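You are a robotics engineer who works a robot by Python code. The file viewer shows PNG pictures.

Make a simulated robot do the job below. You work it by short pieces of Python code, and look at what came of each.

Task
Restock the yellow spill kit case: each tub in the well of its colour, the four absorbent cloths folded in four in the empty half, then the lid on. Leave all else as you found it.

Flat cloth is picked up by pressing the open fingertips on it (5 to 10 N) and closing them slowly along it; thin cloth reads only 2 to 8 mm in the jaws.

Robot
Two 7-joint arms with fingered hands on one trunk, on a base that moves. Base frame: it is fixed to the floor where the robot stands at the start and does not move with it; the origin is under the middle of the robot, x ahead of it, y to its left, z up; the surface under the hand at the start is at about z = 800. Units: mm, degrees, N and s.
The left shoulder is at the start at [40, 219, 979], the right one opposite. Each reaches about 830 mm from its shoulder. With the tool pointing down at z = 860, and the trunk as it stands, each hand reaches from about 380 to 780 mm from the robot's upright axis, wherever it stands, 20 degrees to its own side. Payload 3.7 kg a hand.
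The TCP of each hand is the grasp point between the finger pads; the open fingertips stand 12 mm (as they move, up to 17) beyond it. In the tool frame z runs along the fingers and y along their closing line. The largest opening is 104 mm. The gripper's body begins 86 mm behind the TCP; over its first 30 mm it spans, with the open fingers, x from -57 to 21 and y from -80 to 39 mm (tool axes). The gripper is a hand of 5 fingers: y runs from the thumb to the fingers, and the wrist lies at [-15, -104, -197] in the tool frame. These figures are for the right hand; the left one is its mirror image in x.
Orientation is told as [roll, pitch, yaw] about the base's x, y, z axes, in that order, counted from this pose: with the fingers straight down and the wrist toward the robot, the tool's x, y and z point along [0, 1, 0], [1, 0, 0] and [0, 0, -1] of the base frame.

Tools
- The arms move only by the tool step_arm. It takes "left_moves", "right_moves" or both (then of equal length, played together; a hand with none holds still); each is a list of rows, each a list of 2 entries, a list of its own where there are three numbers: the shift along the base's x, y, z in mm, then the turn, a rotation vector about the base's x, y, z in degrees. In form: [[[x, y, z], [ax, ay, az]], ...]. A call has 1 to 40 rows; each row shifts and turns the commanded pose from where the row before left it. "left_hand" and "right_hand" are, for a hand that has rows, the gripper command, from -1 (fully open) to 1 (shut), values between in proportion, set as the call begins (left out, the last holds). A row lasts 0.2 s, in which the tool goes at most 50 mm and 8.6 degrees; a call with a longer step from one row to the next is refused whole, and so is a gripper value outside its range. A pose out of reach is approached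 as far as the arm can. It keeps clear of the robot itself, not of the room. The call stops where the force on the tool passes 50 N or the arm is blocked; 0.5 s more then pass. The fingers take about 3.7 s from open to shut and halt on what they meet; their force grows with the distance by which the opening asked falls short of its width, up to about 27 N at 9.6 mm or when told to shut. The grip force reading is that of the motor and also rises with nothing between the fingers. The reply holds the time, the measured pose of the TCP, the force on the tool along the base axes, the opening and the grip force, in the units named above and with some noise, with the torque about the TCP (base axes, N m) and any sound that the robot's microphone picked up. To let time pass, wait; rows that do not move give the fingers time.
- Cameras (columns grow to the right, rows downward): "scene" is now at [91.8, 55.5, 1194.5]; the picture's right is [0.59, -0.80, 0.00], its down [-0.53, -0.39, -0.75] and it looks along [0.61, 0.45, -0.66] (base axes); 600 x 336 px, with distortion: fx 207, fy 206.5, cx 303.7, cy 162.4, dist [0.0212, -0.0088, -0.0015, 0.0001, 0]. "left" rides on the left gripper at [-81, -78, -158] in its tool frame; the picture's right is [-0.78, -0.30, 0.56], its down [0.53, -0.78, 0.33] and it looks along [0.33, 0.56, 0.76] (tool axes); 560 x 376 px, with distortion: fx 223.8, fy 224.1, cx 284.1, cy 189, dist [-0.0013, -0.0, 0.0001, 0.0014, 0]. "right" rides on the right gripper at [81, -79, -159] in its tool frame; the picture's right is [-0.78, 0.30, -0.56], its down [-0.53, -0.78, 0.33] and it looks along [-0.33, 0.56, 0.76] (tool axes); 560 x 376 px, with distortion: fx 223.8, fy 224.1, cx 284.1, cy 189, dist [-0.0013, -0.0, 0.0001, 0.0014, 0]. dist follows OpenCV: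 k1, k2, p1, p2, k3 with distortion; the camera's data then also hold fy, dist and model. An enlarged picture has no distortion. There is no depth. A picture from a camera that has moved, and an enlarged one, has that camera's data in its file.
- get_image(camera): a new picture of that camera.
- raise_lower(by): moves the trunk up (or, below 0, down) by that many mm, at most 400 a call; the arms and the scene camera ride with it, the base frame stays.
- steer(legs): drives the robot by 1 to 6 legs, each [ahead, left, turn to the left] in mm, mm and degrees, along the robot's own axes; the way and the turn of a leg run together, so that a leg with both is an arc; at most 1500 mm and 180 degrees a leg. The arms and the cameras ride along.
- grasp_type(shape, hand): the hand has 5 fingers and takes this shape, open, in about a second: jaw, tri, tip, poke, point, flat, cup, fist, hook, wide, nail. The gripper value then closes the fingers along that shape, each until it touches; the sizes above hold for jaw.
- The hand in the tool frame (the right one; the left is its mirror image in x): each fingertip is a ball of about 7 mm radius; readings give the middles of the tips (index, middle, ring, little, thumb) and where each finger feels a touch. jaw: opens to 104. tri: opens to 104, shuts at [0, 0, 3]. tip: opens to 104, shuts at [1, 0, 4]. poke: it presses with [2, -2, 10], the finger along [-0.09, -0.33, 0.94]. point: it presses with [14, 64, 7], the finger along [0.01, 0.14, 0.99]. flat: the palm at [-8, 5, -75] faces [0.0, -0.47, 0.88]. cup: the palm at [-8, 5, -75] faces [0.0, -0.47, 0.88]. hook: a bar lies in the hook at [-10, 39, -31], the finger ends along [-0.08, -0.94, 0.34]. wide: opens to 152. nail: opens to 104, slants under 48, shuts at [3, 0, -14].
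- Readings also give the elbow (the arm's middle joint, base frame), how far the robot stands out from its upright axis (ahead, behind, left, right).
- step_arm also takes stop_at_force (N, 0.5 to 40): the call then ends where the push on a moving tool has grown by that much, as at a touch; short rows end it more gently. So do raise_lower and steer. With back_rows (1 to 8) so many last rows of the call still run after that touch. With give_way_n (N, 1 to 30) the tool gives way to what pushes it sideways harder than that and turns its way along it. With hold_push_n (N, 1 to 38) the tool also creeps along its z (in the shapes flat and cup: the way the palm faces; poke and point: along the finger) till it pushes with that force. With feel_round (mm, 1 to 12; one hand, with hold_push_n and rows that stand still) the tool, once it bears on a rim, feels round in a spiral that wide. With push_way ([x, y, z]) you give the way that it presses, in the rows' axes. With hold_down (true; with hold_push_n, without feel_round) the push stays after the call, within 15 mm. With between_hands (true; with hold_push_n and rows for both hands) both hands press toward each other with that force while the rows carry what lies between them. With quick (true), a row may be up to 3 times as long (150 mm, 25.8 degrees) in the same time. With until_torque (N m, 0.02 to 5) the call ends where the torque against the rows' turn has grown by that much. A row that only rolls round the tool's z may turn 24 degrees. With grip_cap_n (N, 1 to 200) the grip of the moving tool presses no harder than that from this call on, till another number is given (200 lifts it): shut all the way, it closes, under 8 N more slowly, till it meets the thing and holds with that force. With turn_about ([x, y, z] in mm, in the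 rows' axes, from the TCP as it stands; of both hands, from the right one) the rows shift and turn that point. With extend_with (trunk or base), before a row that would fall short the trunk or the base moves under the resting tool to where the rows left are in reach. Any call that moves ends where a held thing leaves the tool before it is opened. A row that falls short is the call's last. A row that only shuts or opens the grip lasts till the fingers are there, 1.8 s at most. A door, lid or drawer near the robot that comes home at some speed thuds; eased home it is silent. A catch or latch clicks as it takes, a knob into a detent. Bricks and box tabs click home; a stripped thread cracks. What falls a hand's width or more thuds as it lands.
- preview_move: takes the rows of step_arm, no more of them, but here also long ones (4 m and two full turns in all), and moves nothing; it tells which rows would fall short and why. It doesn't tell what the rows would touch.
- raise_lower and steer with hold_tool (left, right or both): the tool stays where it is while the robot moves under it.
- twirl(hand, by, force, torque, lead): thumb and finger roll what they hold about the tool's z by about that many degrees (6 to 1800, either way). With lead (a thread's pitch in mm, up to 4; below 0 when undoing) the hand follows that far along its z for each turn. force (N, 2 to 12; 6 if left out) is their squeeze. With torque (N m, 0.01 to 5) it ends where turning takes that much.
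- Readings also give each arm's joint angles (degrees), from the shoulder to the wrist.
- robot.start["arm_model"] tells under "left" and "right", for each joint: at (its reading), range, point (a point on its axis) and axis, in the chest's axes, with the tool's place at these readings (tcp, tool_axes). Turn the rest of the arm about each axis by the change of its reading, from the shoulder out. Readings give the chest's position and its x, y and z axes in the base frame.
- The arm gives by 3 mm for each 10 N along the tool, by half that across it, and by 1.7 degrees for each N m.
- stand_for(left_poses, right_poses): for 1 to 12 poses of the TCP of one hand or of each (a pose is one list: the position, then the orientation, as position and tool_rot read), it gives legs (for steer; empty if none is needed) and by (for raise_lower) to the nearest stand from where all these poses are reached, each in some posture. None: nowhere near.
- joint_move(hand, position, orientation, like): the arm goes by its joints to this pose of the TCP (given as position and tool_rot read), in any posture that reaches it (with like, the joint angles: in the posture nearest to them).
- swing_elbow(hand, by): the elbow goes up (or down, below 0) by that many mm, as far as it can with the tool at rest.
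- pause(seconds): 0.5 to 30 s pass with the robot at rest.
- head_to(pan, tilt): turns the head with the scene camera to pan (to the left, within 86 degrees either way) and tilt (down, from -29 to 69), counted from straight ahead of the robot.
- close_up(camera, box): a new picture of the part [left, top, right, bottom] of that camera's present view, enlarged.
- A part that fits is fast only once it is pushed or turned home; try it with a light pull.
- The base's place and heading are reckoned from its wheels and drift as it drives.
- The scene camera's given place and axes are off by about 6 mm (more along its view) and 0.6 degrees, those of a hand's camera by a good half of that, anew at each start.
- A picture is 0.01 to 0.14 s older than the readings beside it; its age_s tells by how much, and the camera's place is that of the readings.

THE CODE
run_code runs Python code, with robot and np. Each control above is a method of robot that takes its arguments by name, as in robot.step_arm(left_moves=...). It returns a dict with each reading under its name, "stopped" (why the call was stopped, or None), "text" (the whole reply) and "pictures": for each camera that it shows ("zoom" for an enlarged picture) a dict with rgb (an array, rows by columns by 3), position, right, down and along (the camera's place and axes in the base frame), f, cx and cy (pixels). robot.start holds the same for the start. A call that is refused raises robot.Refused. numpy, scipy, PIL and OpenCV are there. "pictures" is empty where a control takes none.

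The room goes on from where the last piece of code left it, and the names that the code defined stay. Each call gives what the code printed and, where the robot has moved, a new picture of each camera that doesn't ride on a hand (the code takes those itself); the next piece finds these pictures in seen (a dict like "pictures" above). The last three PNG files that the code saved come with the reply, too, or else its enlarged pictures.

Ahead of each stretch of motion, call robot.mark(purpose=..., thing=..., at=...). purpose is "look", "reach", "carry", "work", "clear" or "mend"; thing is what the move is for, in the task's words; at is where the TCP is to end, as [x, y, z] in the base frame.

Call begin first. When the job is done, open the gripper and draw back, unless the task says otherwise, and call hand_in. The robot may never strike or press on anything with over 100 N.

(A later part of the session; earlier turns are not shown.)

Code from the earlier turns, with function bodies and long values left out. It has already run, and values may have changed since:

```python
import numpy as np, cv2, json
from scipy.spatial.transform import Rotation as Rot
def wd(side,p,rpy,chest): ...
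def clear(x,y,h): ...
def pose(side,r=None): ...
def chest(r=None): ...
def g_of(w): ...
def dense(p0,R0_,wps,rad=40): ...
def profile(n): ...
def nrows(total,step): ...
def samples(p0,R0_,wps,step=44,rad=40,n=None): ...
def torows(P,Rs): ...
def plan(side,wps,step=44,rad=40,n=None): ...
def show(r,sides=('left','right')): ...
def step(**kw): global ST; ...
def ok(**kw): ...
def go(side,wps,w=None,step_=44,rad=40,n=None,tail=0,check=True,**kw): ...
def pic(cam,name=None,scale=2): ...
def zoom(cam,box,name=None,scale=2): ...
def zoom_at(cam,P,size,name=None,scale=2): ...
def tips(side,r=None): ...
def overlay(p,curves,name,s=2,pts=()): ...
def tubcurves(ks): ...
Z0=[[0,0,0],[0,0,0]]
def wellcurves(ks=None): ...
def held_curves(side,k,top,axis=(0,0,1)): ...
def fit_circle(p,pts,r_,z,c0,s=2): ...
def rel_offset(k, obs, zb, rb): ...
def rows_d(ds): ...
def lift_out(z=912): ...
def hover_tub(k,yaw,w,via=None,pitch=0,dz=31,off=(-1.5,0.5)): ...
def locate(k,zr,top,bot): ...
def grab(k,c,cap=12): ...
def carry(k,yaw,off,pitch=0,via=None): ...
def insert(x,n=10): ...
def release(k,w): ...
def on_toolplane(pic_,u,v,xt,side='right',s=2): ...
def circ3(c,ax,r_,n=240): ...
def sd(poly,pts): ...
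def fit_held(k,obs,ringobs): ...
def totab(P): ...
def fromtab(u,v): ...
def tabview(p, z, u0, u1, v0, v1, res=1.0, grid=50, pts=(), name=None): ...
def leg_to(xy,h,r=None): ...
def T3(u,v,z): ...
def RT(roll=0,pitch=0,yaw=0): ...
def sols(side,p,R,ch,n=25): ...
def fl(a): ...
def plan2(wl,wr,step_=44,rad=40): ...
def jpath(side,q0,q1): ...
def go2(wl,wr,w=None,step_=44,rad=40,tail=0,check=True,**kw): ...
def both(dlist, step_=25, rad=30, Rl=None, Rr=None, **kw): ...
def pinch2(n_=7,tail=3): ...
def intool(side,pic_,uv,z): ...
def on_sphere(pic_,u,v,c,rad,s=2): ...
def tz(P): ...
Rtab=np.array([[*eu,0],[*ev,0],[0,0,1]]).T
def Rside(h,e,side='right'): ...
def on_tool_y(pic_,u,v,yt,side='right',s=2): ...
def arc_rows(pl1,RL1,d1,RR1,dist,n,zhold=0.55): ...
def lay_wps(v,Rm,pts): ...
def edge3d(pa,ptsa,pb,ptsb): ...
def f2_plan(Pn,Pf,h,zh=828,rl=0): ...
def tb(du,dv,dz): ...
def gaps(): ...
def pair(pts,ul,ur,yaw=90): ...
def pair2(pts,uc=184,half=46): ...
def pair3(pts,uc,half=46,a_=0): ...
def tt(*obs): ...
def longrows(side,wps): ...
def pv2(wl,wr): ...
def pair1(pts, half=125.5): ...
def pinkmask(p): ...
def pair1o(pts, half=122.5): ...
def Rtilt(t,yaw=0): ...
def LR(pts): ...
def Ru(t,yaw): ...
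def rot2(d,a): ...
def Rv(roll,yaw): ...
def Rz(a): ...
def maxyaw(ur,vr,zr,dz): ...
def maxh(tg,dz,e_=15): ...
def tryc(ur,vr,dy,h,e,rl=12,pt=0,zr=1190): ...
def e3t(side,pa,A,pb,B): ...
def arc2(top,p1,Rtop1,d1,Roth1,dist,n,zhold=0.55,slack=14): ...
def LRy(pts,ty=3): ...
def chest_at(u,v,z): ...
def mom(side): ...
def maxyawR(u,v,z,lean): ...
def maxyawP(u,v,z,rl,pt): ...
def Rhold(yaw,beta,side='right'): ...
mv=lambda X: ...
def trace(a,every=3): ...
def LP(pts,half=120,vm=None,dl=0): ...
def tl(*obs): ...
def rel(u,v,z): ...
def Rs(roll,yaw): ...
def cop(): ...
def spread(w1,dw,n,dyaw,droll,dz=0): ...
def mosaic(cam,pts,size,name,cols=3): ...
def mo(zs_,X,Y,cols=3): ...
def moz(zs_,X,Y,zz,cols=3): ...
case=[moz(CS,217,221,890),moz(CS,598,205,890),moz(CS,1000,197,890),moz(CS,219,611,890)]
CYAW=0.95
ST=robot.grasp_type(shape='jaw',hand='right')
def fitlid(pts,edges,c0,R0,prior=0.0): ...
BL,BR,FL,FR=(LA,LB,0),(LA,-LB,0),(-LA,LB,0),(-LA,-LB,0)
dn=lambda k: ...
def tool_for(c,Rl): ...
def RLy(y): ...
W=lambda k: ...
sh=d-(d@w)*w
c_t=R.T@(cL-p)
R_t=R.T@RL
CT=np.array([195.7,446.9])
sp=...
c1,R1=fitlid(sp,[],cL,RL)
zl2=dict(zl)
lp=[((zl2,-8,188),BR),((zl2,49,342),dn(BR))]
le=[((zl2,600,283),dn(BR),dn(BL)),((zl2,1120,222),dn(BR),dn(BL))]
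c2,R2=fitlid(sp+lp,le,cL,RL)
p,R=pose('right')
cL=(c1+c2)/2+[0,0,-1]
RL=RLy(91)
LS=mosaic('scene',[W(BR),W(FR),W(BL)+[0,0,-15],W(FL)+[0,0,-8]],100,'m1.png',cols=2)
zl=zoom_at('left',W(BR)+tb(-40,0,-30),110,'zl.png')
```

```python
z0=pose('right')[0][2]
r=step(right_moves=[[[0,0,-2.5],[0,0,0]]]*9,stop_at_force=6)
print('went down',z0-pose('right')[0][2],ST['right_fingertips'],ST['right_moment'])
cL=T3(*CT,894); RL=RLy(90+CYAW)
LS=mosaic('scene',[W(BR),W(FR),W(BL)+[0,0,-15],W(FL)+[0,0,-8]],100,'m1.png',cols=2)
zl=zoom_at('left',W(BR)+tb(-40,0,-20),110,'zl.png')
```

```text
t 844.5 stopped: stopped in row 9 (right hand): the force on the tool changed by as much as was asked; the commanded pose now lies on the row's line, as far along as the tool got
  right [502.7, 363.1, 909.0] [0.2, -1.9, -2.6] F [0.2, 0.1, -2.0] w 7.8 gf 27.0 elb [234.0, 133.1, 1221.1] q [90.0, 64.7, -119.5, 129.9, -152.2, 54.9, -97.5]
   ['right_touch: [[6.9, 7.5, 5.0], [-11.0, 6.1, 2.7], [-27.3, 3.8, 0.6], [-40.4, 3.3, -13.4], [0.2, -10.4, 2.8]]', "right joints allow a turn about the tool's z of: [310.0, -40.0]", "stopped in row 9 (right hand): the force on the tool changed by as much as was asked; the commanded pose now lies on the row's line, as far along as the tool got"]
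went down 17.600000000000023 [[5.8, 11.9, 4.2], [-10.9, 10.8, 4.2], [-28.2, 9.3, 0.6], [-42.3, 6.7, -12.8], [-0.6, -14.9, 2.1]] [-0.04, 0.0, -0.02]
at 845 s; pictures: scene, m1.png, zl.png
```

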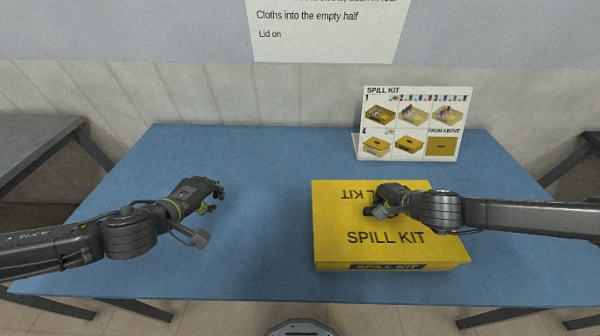

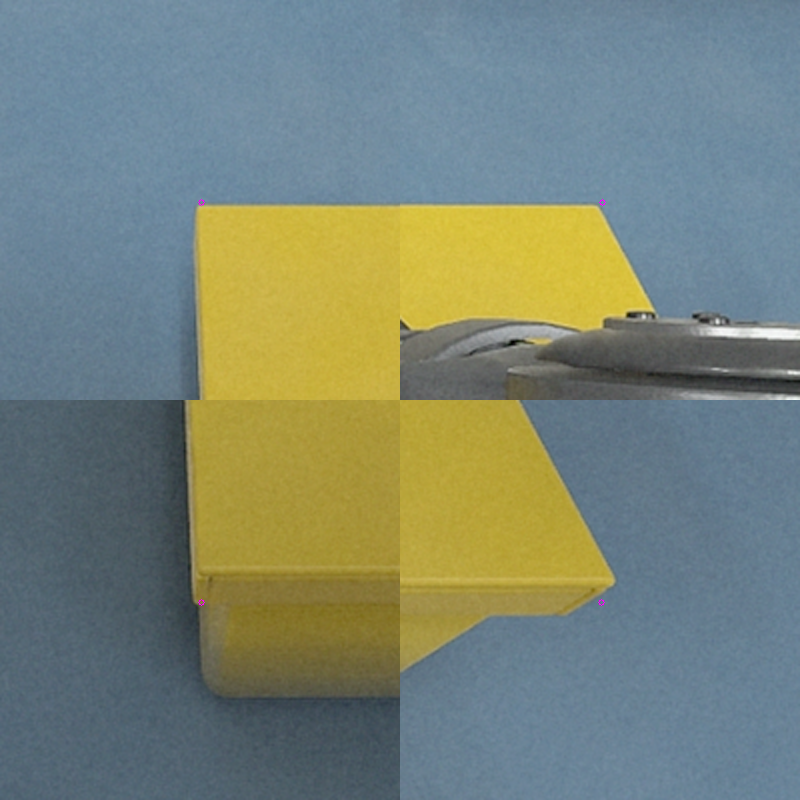

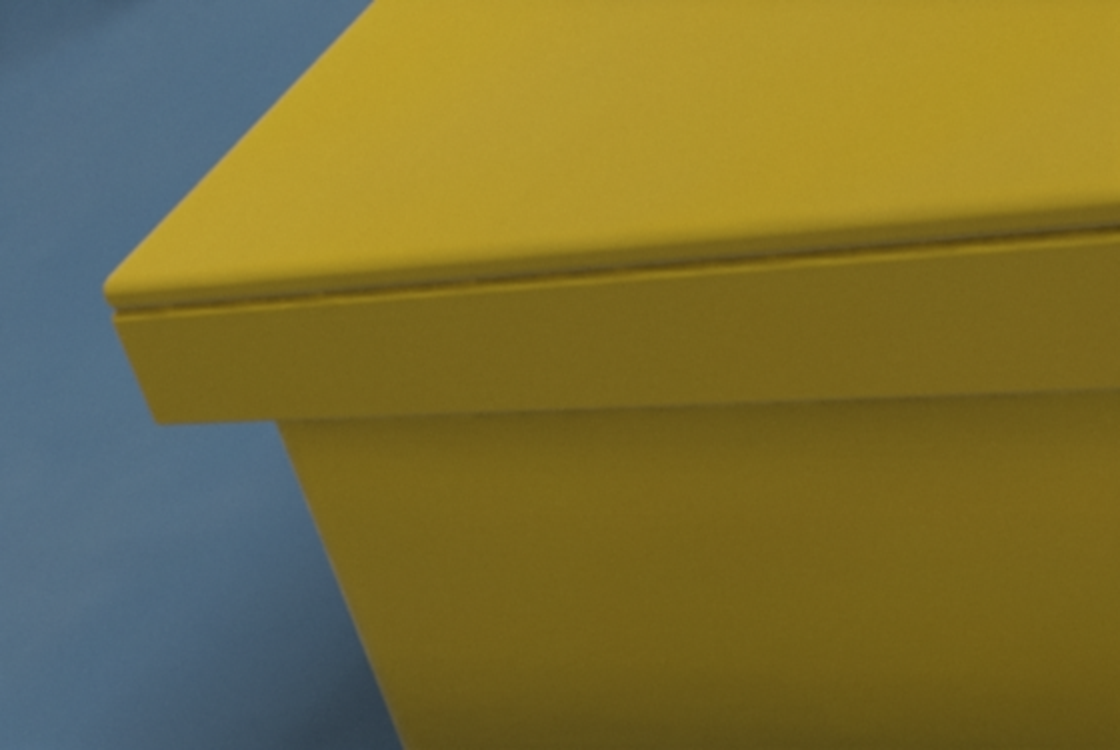

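```python
robot.mark(purpose="work",thing="lid (press home)",at=pose('right')[0].round().tolist())
z0=pose('right')[0][2]
r=step(right_moves=[[[0,0,-2],[0,0,0]]]*10,stop_at_force=38)
print('went down',z0-pose('right')[0][2],ST['right_fingertips'],ST['right_moment'])
print(ST['text'][-500:])
zl=zoom_at('left',W(BR)+tb(-40,0,-20),110,'zl.png')
zr=zoom_at('right',pose('right')[0],200,'zr.png')
```

```text
t 847.2 stopped: stopped in row 10 (right hand): the force on the tool changed by as much as was asked; the commanded pose now lies on the row's line, as far along as the tool got
  right [504.7, 362.5, 908.3] [0.1, -2.5, -2.3] F [-1.7, 0.0, 2.8] w 8.9 gf 26.7 elb [234.0, 132.8, 1218.0] q [89.2, 64.8, -118.8, 129.4, -153.0, 54.5, -97.7]
   ['right_touch: [[6.7, 8.2, 4.2], [-10.3, 6.6, 3.1], [-25.5, 4.1, -1.0], [-40.4, 1.8, -13.1], [0.4, -11.0, 1.9]]', "right joints allow a turn about the tool's z of: [310.0, -40.0]", "stopped in row 10 (right hand): the force on the tool changed by as much as was asked; the commanded pose now lies on the row's line, as far along as the tool got"]
went down 0.7000000000000455 [[5.8, 11.9, 4.2], [-10.6, 10.2, 3.0], [-27.3, 8.4, -1.0], [-42.3, 6.7, -12.8], [1.9, -16.7, 2.4]] [-0.06, 0.05, -0.02]
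allow a turn about the tool's z of: [310.0, -40.0]
trunk travel left (down, up): [-468.0, 4.0]
robot x, y, heading: [134.8, 659.2, -10.3]
stands out: [470.0, 290.0, 590.0, 570.0]
chest position: [136.3, 657.8, 1229.7]
chest axes: [[0.9838, -0.1793, -0.0007], [0.1793, 0.9838, -0.0001], [0.0006, -0.0001, 1.0]]
head pan, tilt: [0.0, 46.0]
stopped in row 10 (right hand): the force on the tool changed by as much as was asked; the commanded pose now lies on the row's line, as far along as the tool got
at 847 s; pictures: scene, zl.png, zr.png
```

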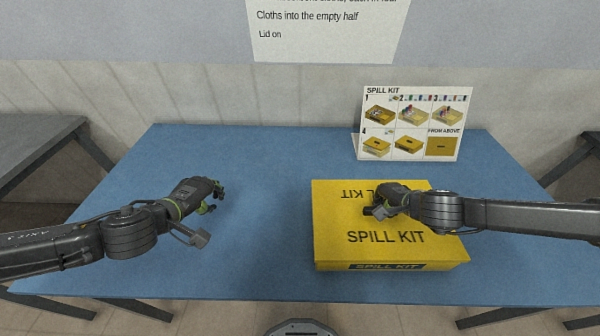

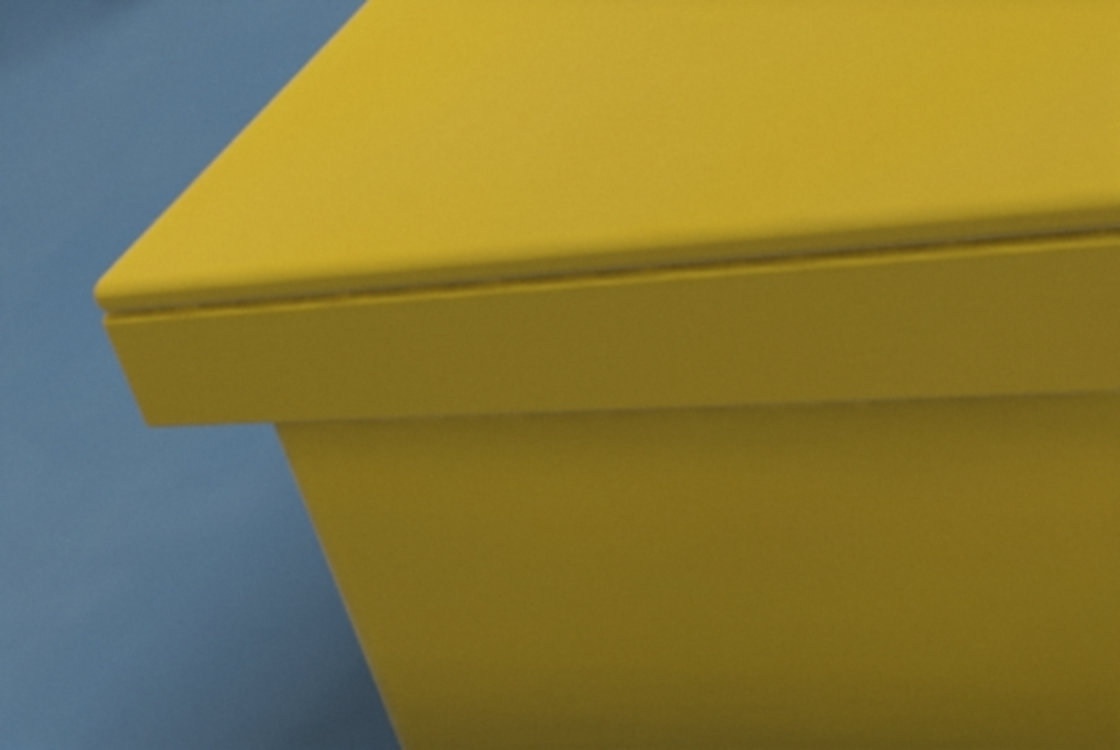

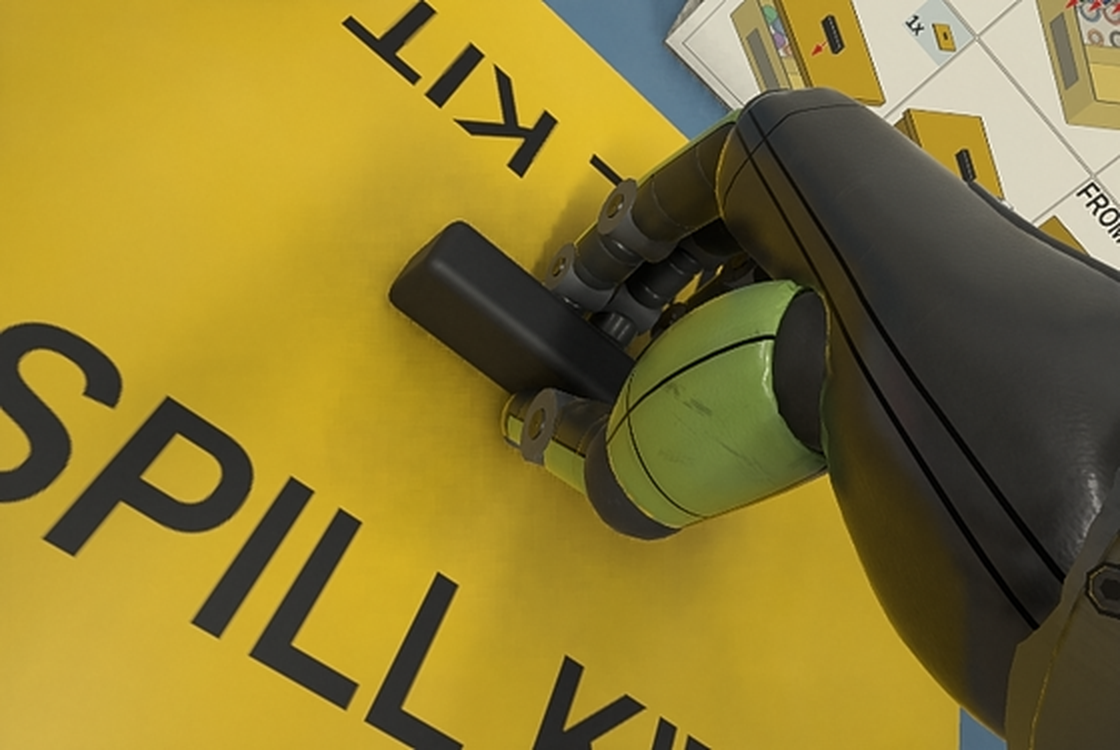

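```python
robot.mark(purpose="work",thing="lid (light pull to check the fit)",at=(pose('right')[0]+[0,0,3]).round().tolist())
z0=pose('right')[0][2]
r=step(right_moves=[[[0,0,1.2],[0,0,0]]]*5+[Z0]*2,stop_at_force=11)
print('rose',pose('right')[0][2]-z0,ST.get('right_mean force'))
zl=zoom_at('left',W(BR)+tb(-40,0,-20),110,'zl.png')
```

```text
t 849.1 stopped: None
  right [505.2, 362.5, 912.6] [0.2, -2.6, -2.3] F [-0.9, 1.4, -3.0] w 9.2 gf 27.2 elb [232.2, 132.1, 1220.1] q [89.7, 65.1, -118.6, 129.9, -152.3, 54.8, -98.1]
   ['right_touch: [[1.3, 8.3, 4.3], [-10.1, 5.0, 3.0], [-26.7, 4.2, -1.5], [-41.4, 3.4, -11.3], [0.1, -10.1, 3.1]]', "right joints allow a turn about the tool's z of: [310.0, -40.0]"]
rose 4.300000000000068 [-1.12, 0.79, -3.32]
at 849 s; pictures: scene, zl.png
```

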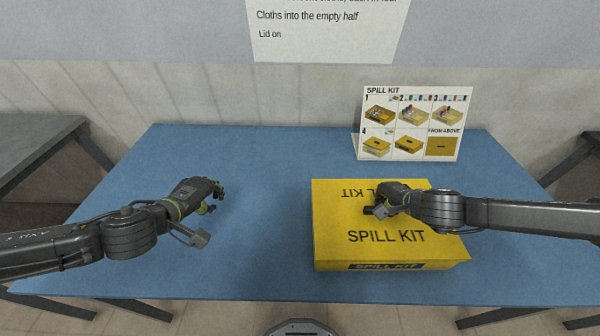

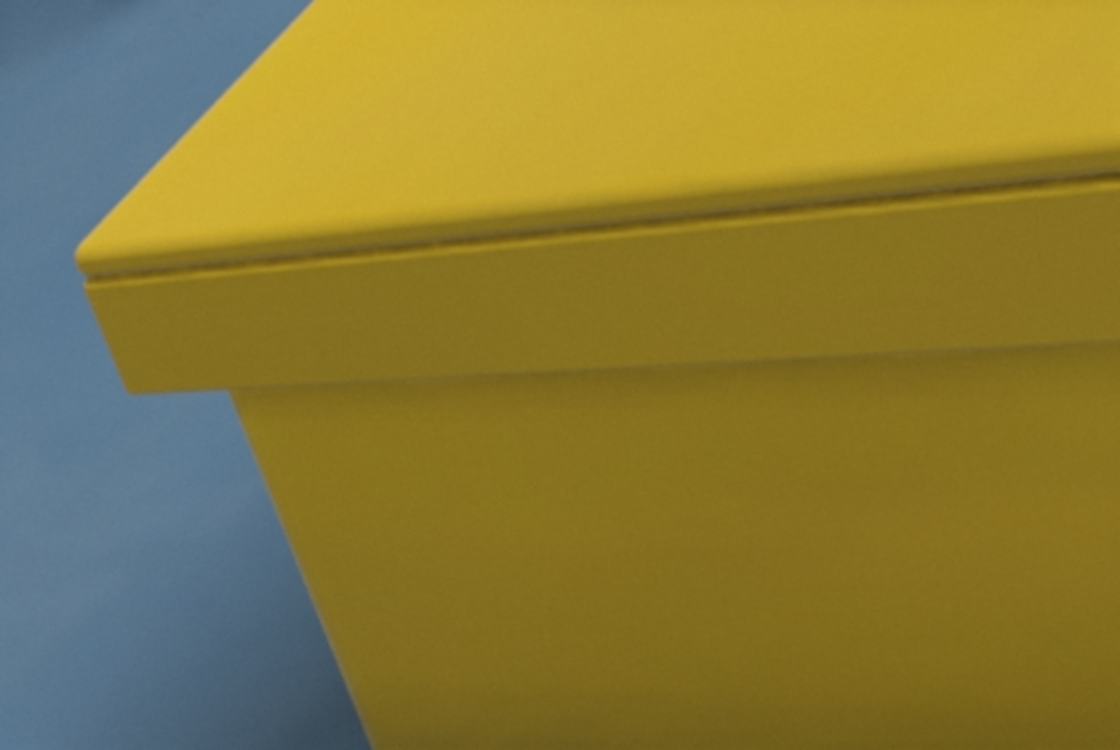

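```python
cL=T3(*CT,897); RL=RLy(90+CYAW)
LS=mosaic('scene',[W(BR),W(FR),W(BL)+[0,0,-15],W(FL)+[0,0,-8]],100,'m1.png',cols=2)
CB=mosaic('scene',[T3(68,635,830),T3(74,256,830)],100,'m2.png',cols=2)
```

```text
at 849 s; pictures: m1.png, m2.png
```

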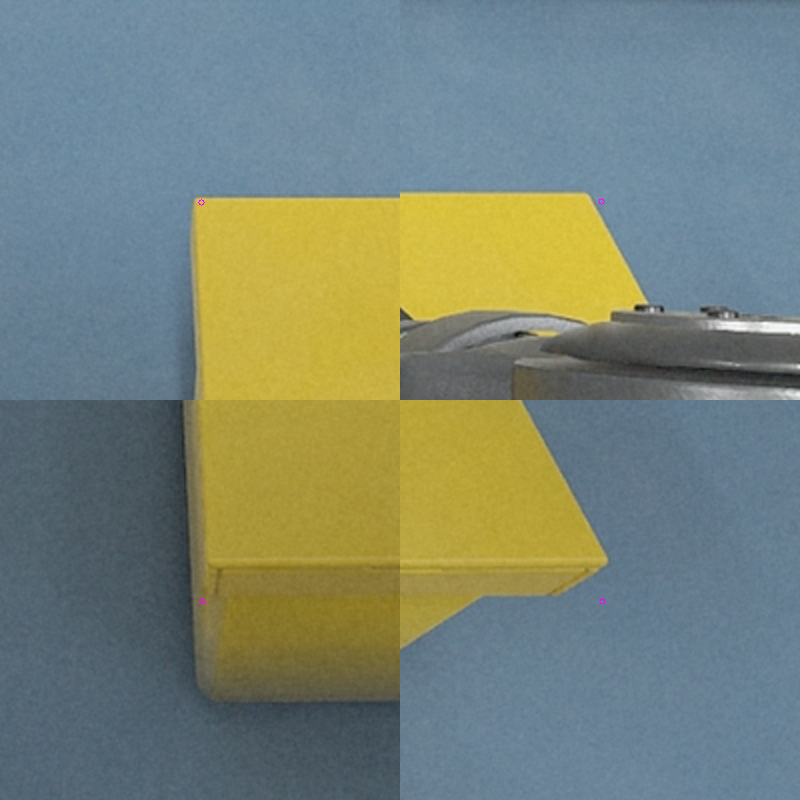

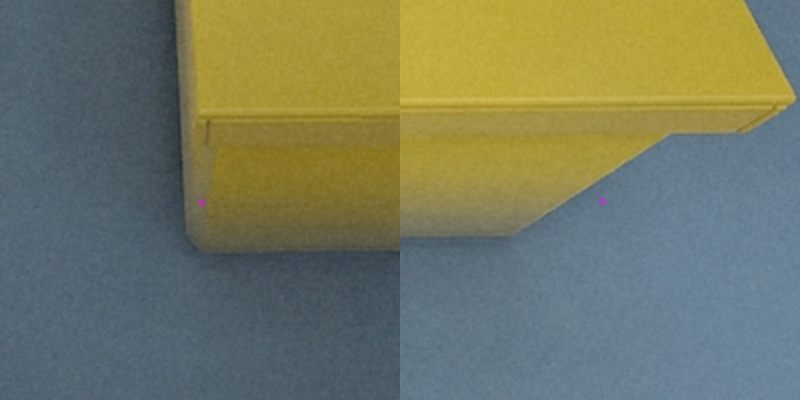

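```python
sp=[(mo(LS,194,197,2),BR),(mo(LS,589,193,2),FR),(mo(LS,208,563,2),BL),(mo(LS,206,596,2),dn(BL)),(mo(LS,609,561,2),FL),(mo(LS,560,595,2),dn(FL))]
c1,R1=fitlid(sp,[],cL,RL)
robot.mark(purpose="work",thing="lid (press home)",at=(pose('right')[0]+[0,0,-4]).round().tolist())
d=T3(*CT,0)-c1; d[2]=0; d=np.clip(d,-2.5,2.5); print(d)
r=step(right_moves=[[(d/2+[0,0,-2.2]).round(2).tolist(),[0,0,0]]]*2+[Z0]*8,hold_push_n=38,push_way=[0,0,-1])
print(ST.get('right_mean force'),ST['right_fingertips'])
zl=zoom_at('left',T3(*CT,894)+RLy(90+CYAW)@np.array(BR)+tb(-40,0,-20),110,'zl.png')
```

```text
centre [198.6 447.6 896.6] euler(table) xyz [ 0.1 -0.3 91.4] res [-0.1 -0.3 -0.   0.5  0.4 -0.1 -0.8  0.3 -0.3  1.  -0.2  0.3 -1.2  0.3 -0.5  0.6 -0.5  0.5]
[-2.5 -0.2  0. ]
t 851.3 stopped: None
  right [505.5, 361.7, 908.0] [0.1, -3.1, -2.3] F [-3.8, -7.1, 35.2] w 8.6 gf 27.4 elb [233.0, 133.1, 1215.9] q [88.3, 64.8, -118.2, 128.8, -153.8, 54.0, -97.6]
   ['right_touch: [[7.7, 7.4, 4.7], [-11.5, 5.9, 2.6], [-27.0, 4.5, -0.9], [-40.4, 2.7, -13.1], [2.8, -14.8, 7.1]]', "right joints allow a turn about the tool's z of: [310.0, -40.0]"]
[-3.89, -5.85, 33.22] [[8.5, 11.7, 5.2], [-10.9, 11.1, 3.0], [-27.3, 8.4, -1.0], [-41.8, 8.4, -12.6], [0.8, -14.3, 2.3]]
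at 851 s; pictures: scene, zl.png
```

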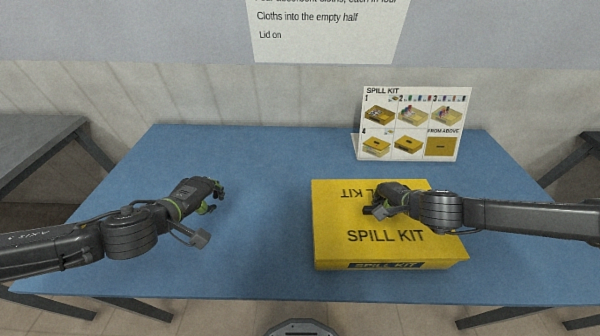

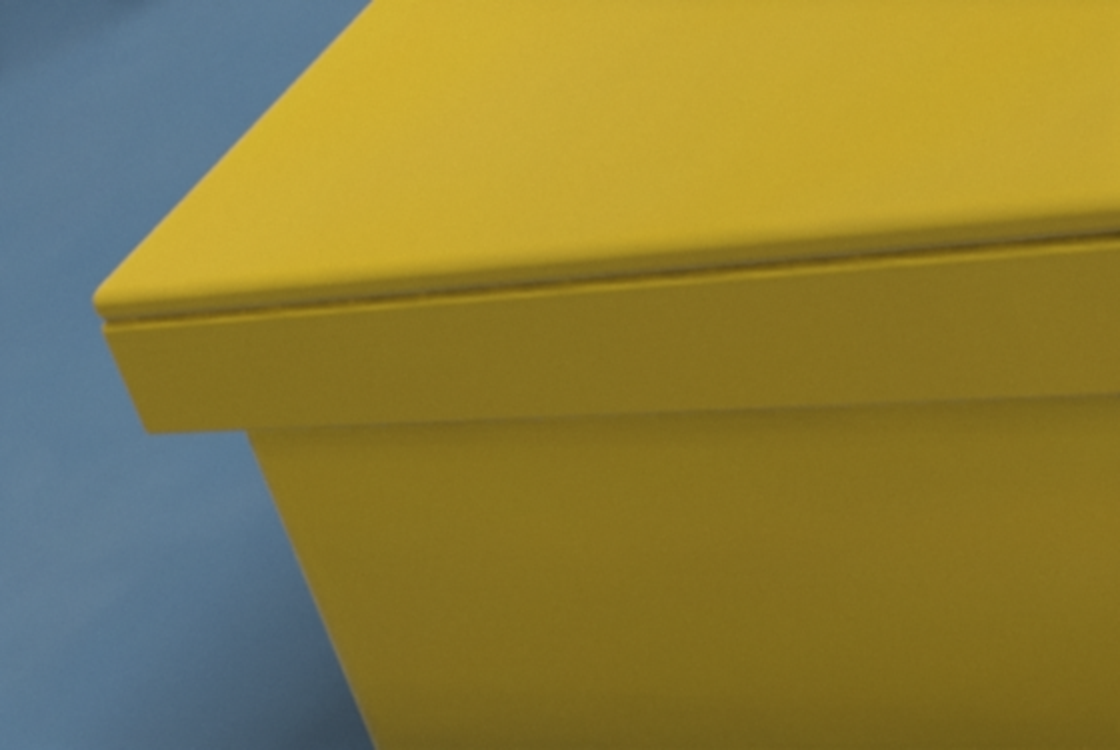

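```python
robot.mark(purpose="clear",thing="lid",at=T3(60,330,1060).round().tolist())
ST=robot.pause(seconds=0.5); show(ST,['right'])
F=ST['right_force'][2]
if F>8:
    up=(F-2)*0.3
    r=step(right_moves=[[[0,0,round(up/3,2)],[0,0,0]]]*3)
print(ST['right_force'],ST['right_position'])
```

```text
t 851.9 stopped: None
  right [505.5, 361.8, 908.0] [0.1, -3.1, -2.3] F [-4.1, -6.8, 35.0] w 8.6 gf 27.1 elb [233.0, 133.1, 1215.9] q [88.3, 64.8, -118.2, 128.8, -153.8, 54.0, -97.6]
   ['right_touch: [[8.4, 7.7, 5.1], [-11.2, 5.6, 2.9], [-27.1, 4.2, -1.3], [-41.4, 3.4, -12.6], [2.5, -15.4, 6.4]]']
t 852.6 stopped: None
  right [505.5, 361.3, 908.1] [0.1, -2.8, -2.4] F [-1.2, -3.4, 14.3] w 8.4 gf 27.5 elb [232.0, 132.2, 1217.2] q [88.4, 65.1, -118.1, 129.3, -153.5, 54.4, -97.9]
   ['right_touch: [[7.7, 7.6, 5.0], [-10.5, 6.1, 3.1], [-27.5, 4.2, -1.3], [-40.9, 3.0, -12.8], [2.3, -11.5, 4.0]]', "right joints allow a turn about the tool's z of: [310.0, -40.0]"]
[-1.2, -3.4, 14.3] [505.5, 361.3, 908.1]
at 853 s; pictures: scene
```

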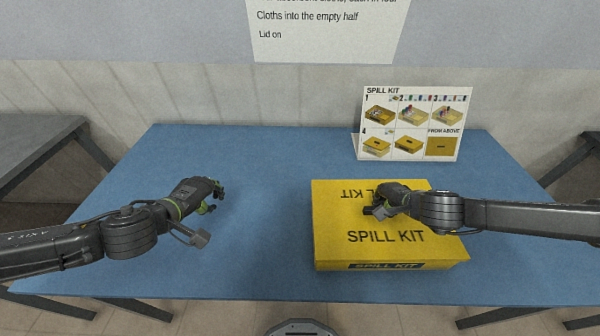

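```python
r=step(right_moves=[[[0,0,2.5],[0,0,0]]]*2+[Z0])
r=step(right_moves=[Z0],right_hand=g_of(44))
print(ST['right_fingertips'])
```

```text
t 853.3 stopped: None
  right [505.2, 362.2, 908.3] [0.1, -2.8, -2.4] F [-0.2, 0.3, 4.9] w 8.4 gf 26.8 elb [232.0, 132.2, 1217.2] q [88.3, 65.2, -118.0, 129.6, -153.5, 54.6, -97.8]
   ['right_touch: [[8.0, 7.4, 5.1], [-11.1, 6.1, 2.4], [-26.7, 4.4, -1.4], [-41.5, 2.5, -12.9], [1.9, -10.8, 2.7]]', "right joints allow a turn about the tool's z of: [310.0, -40.0]"]
t 855.4 stopped: None
  right [504.4, 361.8, 909.3] [0.1, -2.7, -2.4] F [0.1, 1.5, 2.9] w 45.6 gf 0.0 elb [231.0, 132.0, 1216.8] q [88.5, 65.3, -117.9, 129.7, -153.1, 54.7, -98.1]
   ['right_touch: [-, -, -, -, [4.2, -36.0, 12.0]]', "right joints allow a turn about the tool's z of: [310.0, -40.0]"]
[[5.8, 28.6, 4.8], [-11.0, 28.3, 3.7], [-28.2, 28.5, 0.3], [-41.6, 31.8, -12.1], [0.0, -32.3, 3.8]]
at 855 s; pictures: scene
```

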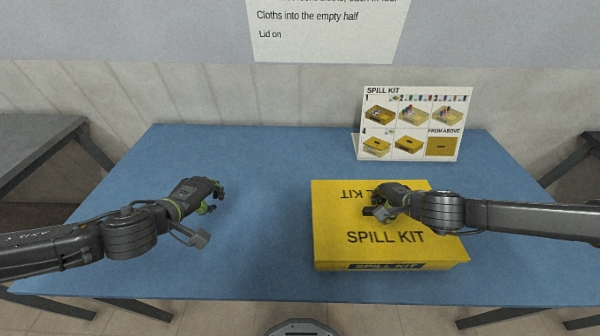

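```python
p,R=pose('right')
end=T3(110,170,1060)
robot.mark(purpose="clear",thing="lid",at=end.round().tolist())
rows=plan('right',[(p+[0,0,60],R),(T3(170,370,1040),Rs(0,5)),(end,Rs(0,0))],40,35)
a=dict(right_moves=rows,left_moves=[Z0]*len(rows))
if ok(**a): r=step(**a,right_hand=-1,left_hand=-1)
zs=zoom_at('scene',T3(195,447,870),400,'zs.png')
cL=T3(*CT,893); RL=RLy(90+CYAW)
LS=mosaic('scene',[W(BR),W(FR),W(BL)+[0,0,-30],W(FL)+[0,0,-30]],100,'m1.png',cols=2)
ps=pic('scene','s.png')
```

```text
PREVIEW right hand would fall short: row 11 (row 11: joint 7 at its end (1 is at the shoulder); short by 10.0 mm and 0.0 degrees; another posture of the arm reaches the last pose; with extend_with the robot looks for a place from which the rows are in reach)
left fingertips at the last pose, as now bent (base frame): [[597.0, 802.0, 959.0], [604.0, 818.0, 960.0], [573.0, 845.0, 1011.0], [575.0, 857.0, 1018.0], [576.0, 822.0, 951.0]]
right fingertips at the last pose, as now bent (base frame): [[396.0, 104.0, 1051.0], [393.0, 87.0, 1051.0], [390.0, 70.0, 1055.0], [390.0, 56.0, 1067.0], [335.0, 109.0, 1052.0]]
at 855 s; pictures: scene, zs.png, m1.png, s.png
```

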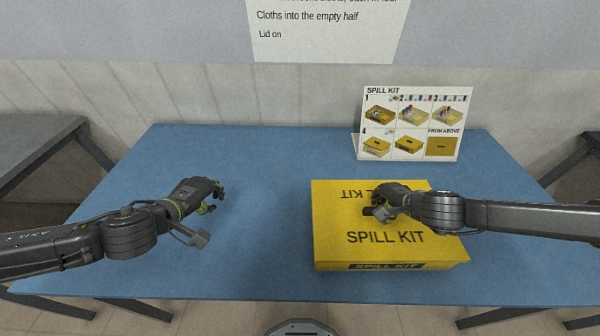

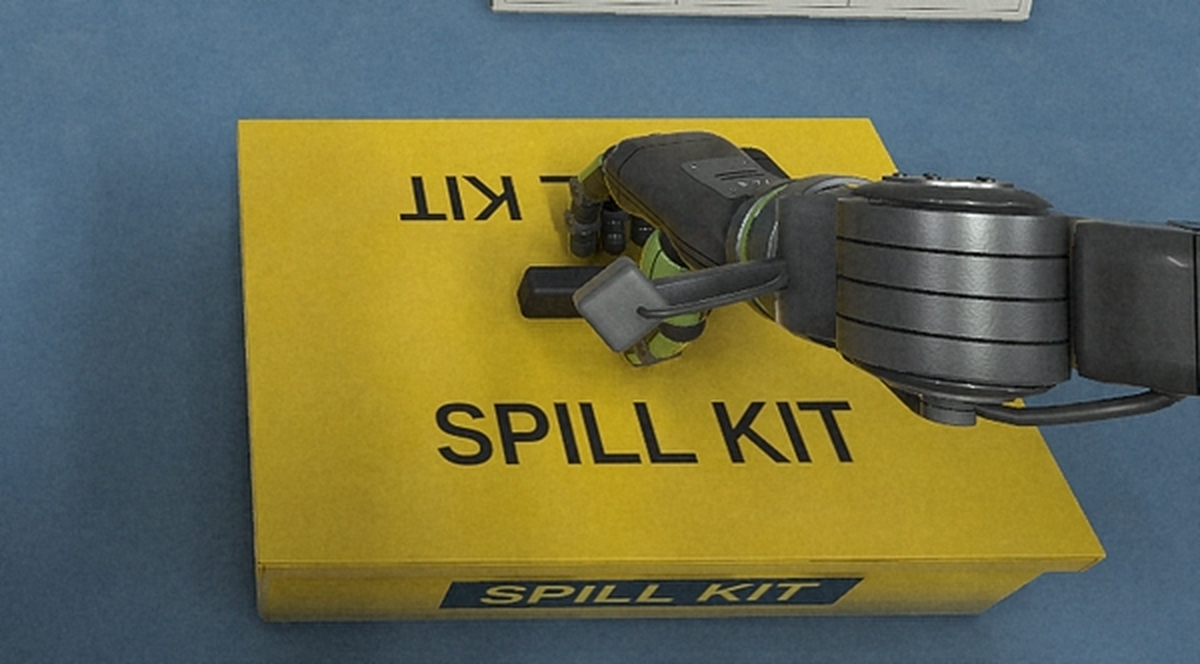

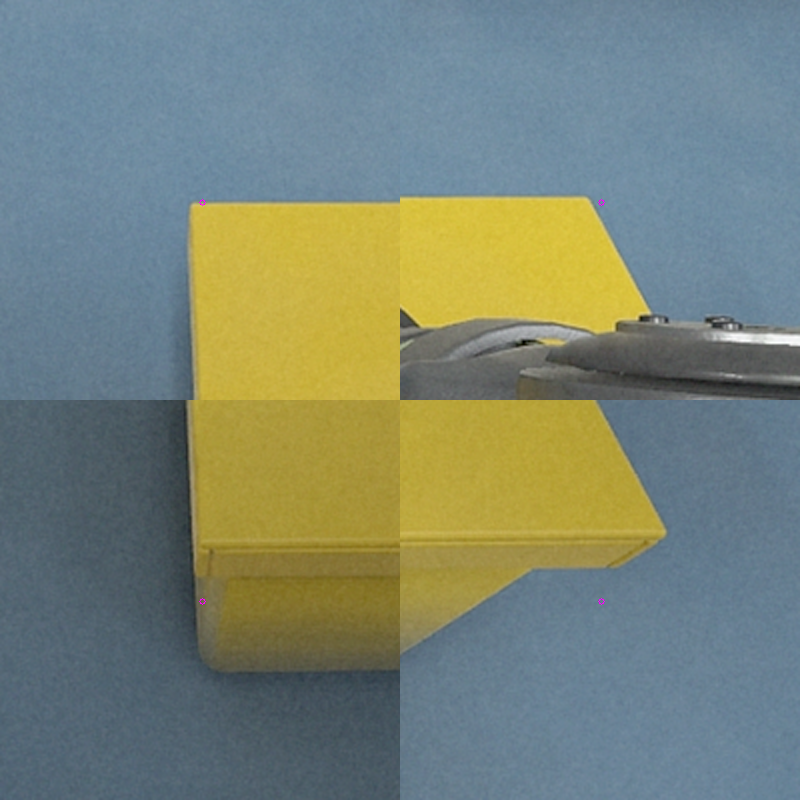

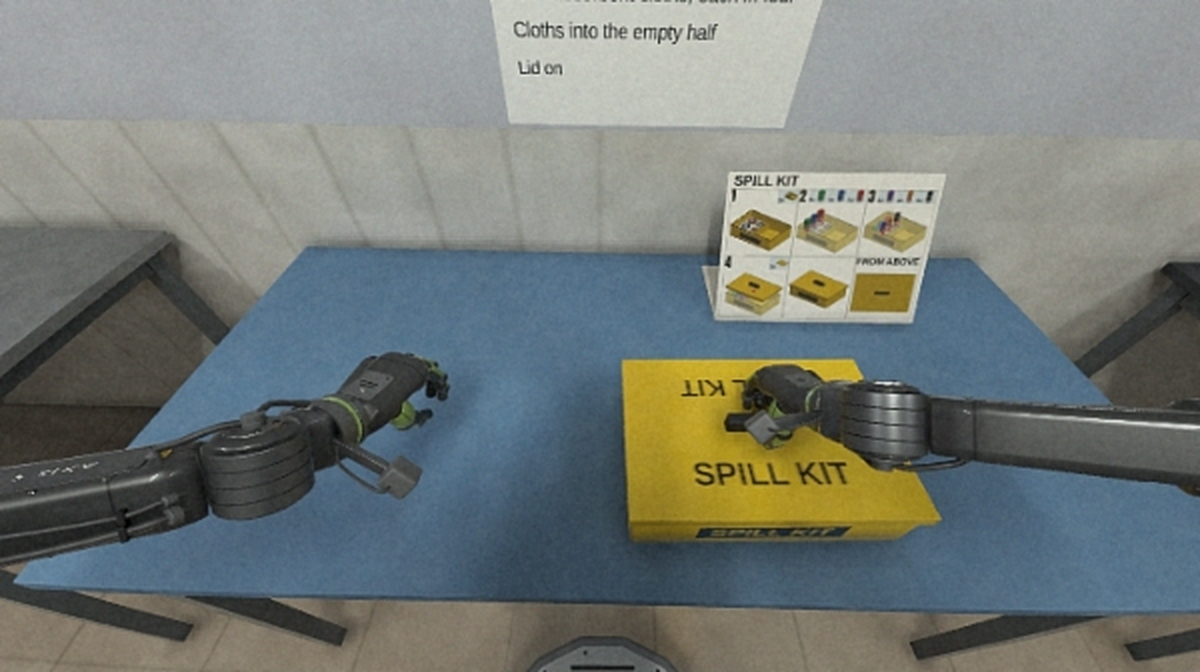

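```python
p,R=pose('right')
rows=plan('right',[(p+[0,0,60],R),(T3(170,370,1035),Rs(0,-8)),(end,Rs(0,-40))],40,35)
a=dict(right_moves=rows,left_moves=[Z0]*len(rows))
if ok(**a): r=step(**a,right_hand=-1,left_hand=-1)
zs=zoom_at('scene',T3(195,447,870),400,'zs.png')
LS=mosaic('scene',[W(BR),W(FR),W(BL)+[0,0,-30],W(FL)+[0,0,-30]],100,'m1.png',cols=2)
pr=pic('right','r.png')
```

```text
t 858.6 stopped: None
  left [587.8, 816.3, 959.6] [5.3, -19.6, -26.1] F [-1.6, -0.7, 0.0] w 96.9 gf 0.2 elb [350.1, 1152.0, 1200.0] q [72.2, 77.6, -102.0, 138.5, 4.6, -51.6, 78.5]
  right [366.7, 103.3, 1055.5] [0.1, 0.0, -50.7] F [-0.4, 0.4, 0.4] w 98.0 gf 0.0 elb [2.0, 149.0, 1192.9] q [112.6, 109.6, -102.0, 128.4, -121.7, 82.5, -121.2]
   ["left joints allow a turn about the tool's z of: [30.0, -90.0]", "right joints allow a turn about the tool's z of: [50.0, -30.0]"]
at 862 s; pictures: scene, zs.png, m1.png, r.png
```

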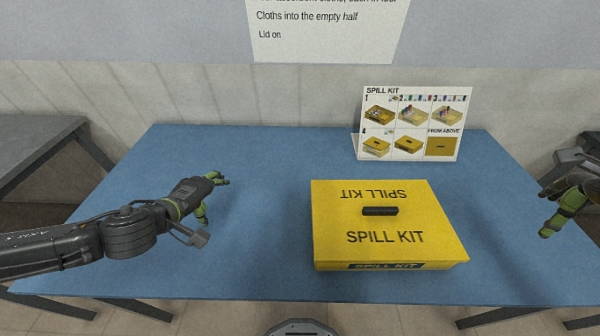

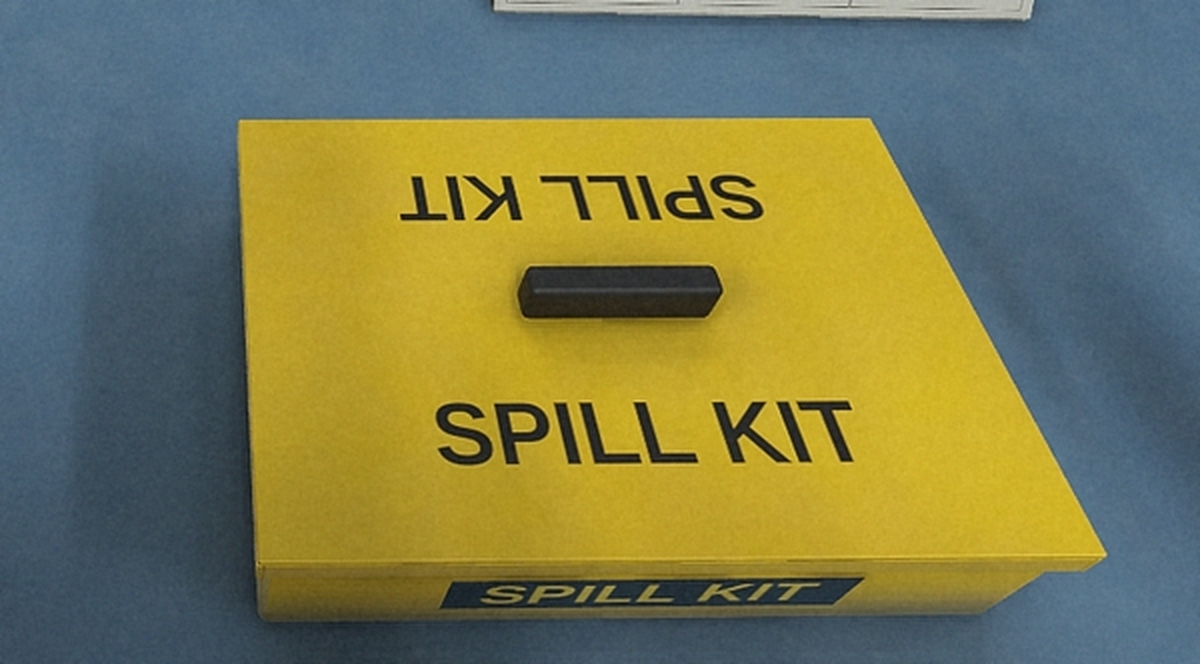

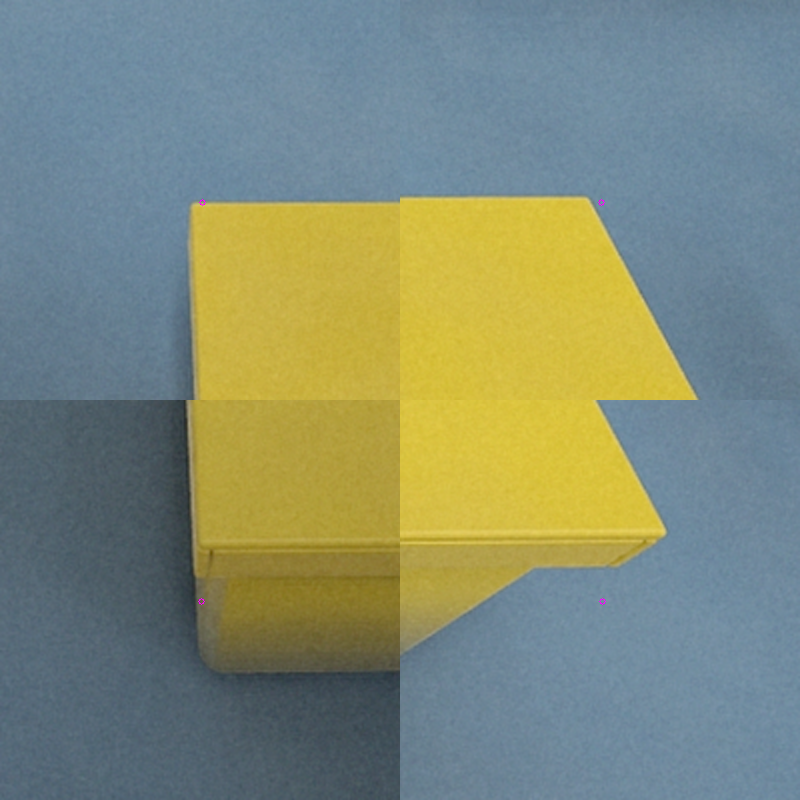

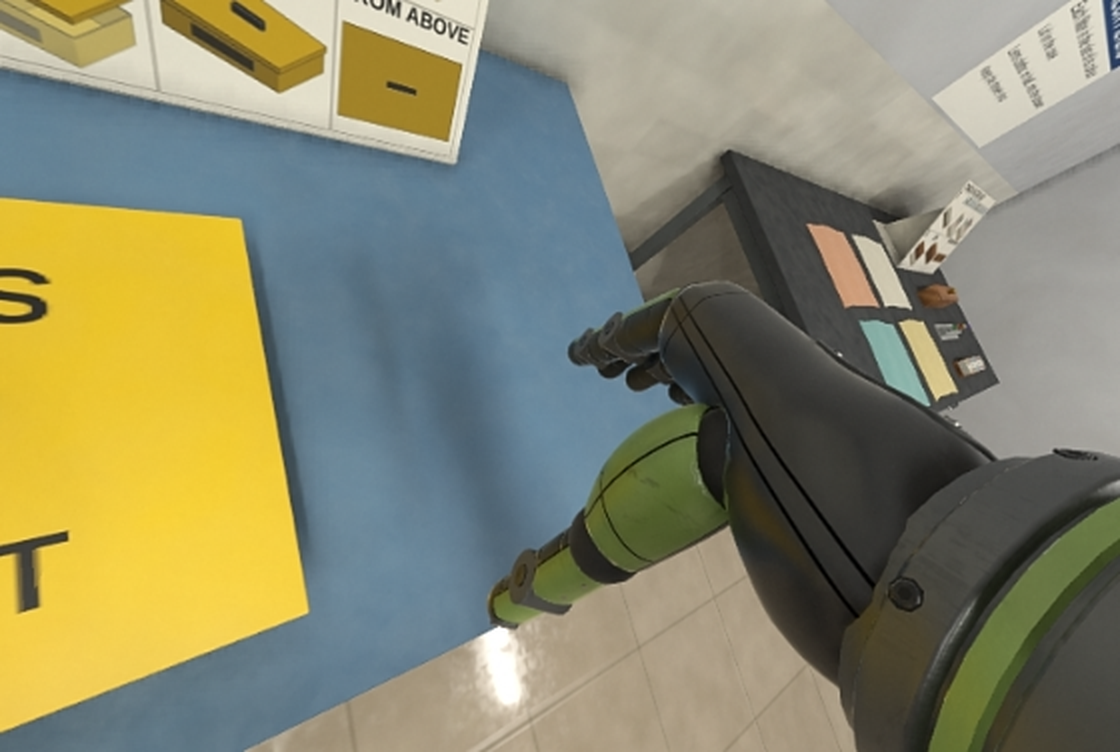

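```python
sp=[(mo(LS,191,202,2),BR),(mo(LS,588,197,2),FR),(mo(LS,199,544,2),BL),(mo(LS,197,577,2),dn(BL)),(mo(LS,667,533,2),FL),(mo(LS,617,567,2),dn(FL))]
c1,R1=fitlid(sp,[],cL,RL)
print([tz(c1+R1@np.array(k)).round(1).tolist() for k in (BL,BR,FR,FL)])
tt(mo(LS,588,197,2),(pr,242,218)); tt(mo(LS,667,533,2),(pr,310,613))
```

```text
centre [197.5 449.4 892.7] euler(table) xyz [ 0.2  0.1 91.2] res [-0.1 -0.1 -0.   0.4  0.4 -0.1 -0.7  0.4 -0.3  1.  -0.4  0.3 -1.1  0.5 -0.6  0.6 -0.7  0.6]
[[63.0, 641.7, 892.9], [323.9, 647.1, 891.9], [332.0, 257.1, 892.5], [71.0, 251.7, 893.5]]
[327. 261. 899.] [0.5, 0.5] in right tool [210. 109. 157.]
[ 71. 255. 898.] [0.6, 0.6] in right tool [ 40. -83. 158.]
at 862 s; pictures: none, as the robot has not moved
```

Request:
hand_in()

```text
Handed in.
```

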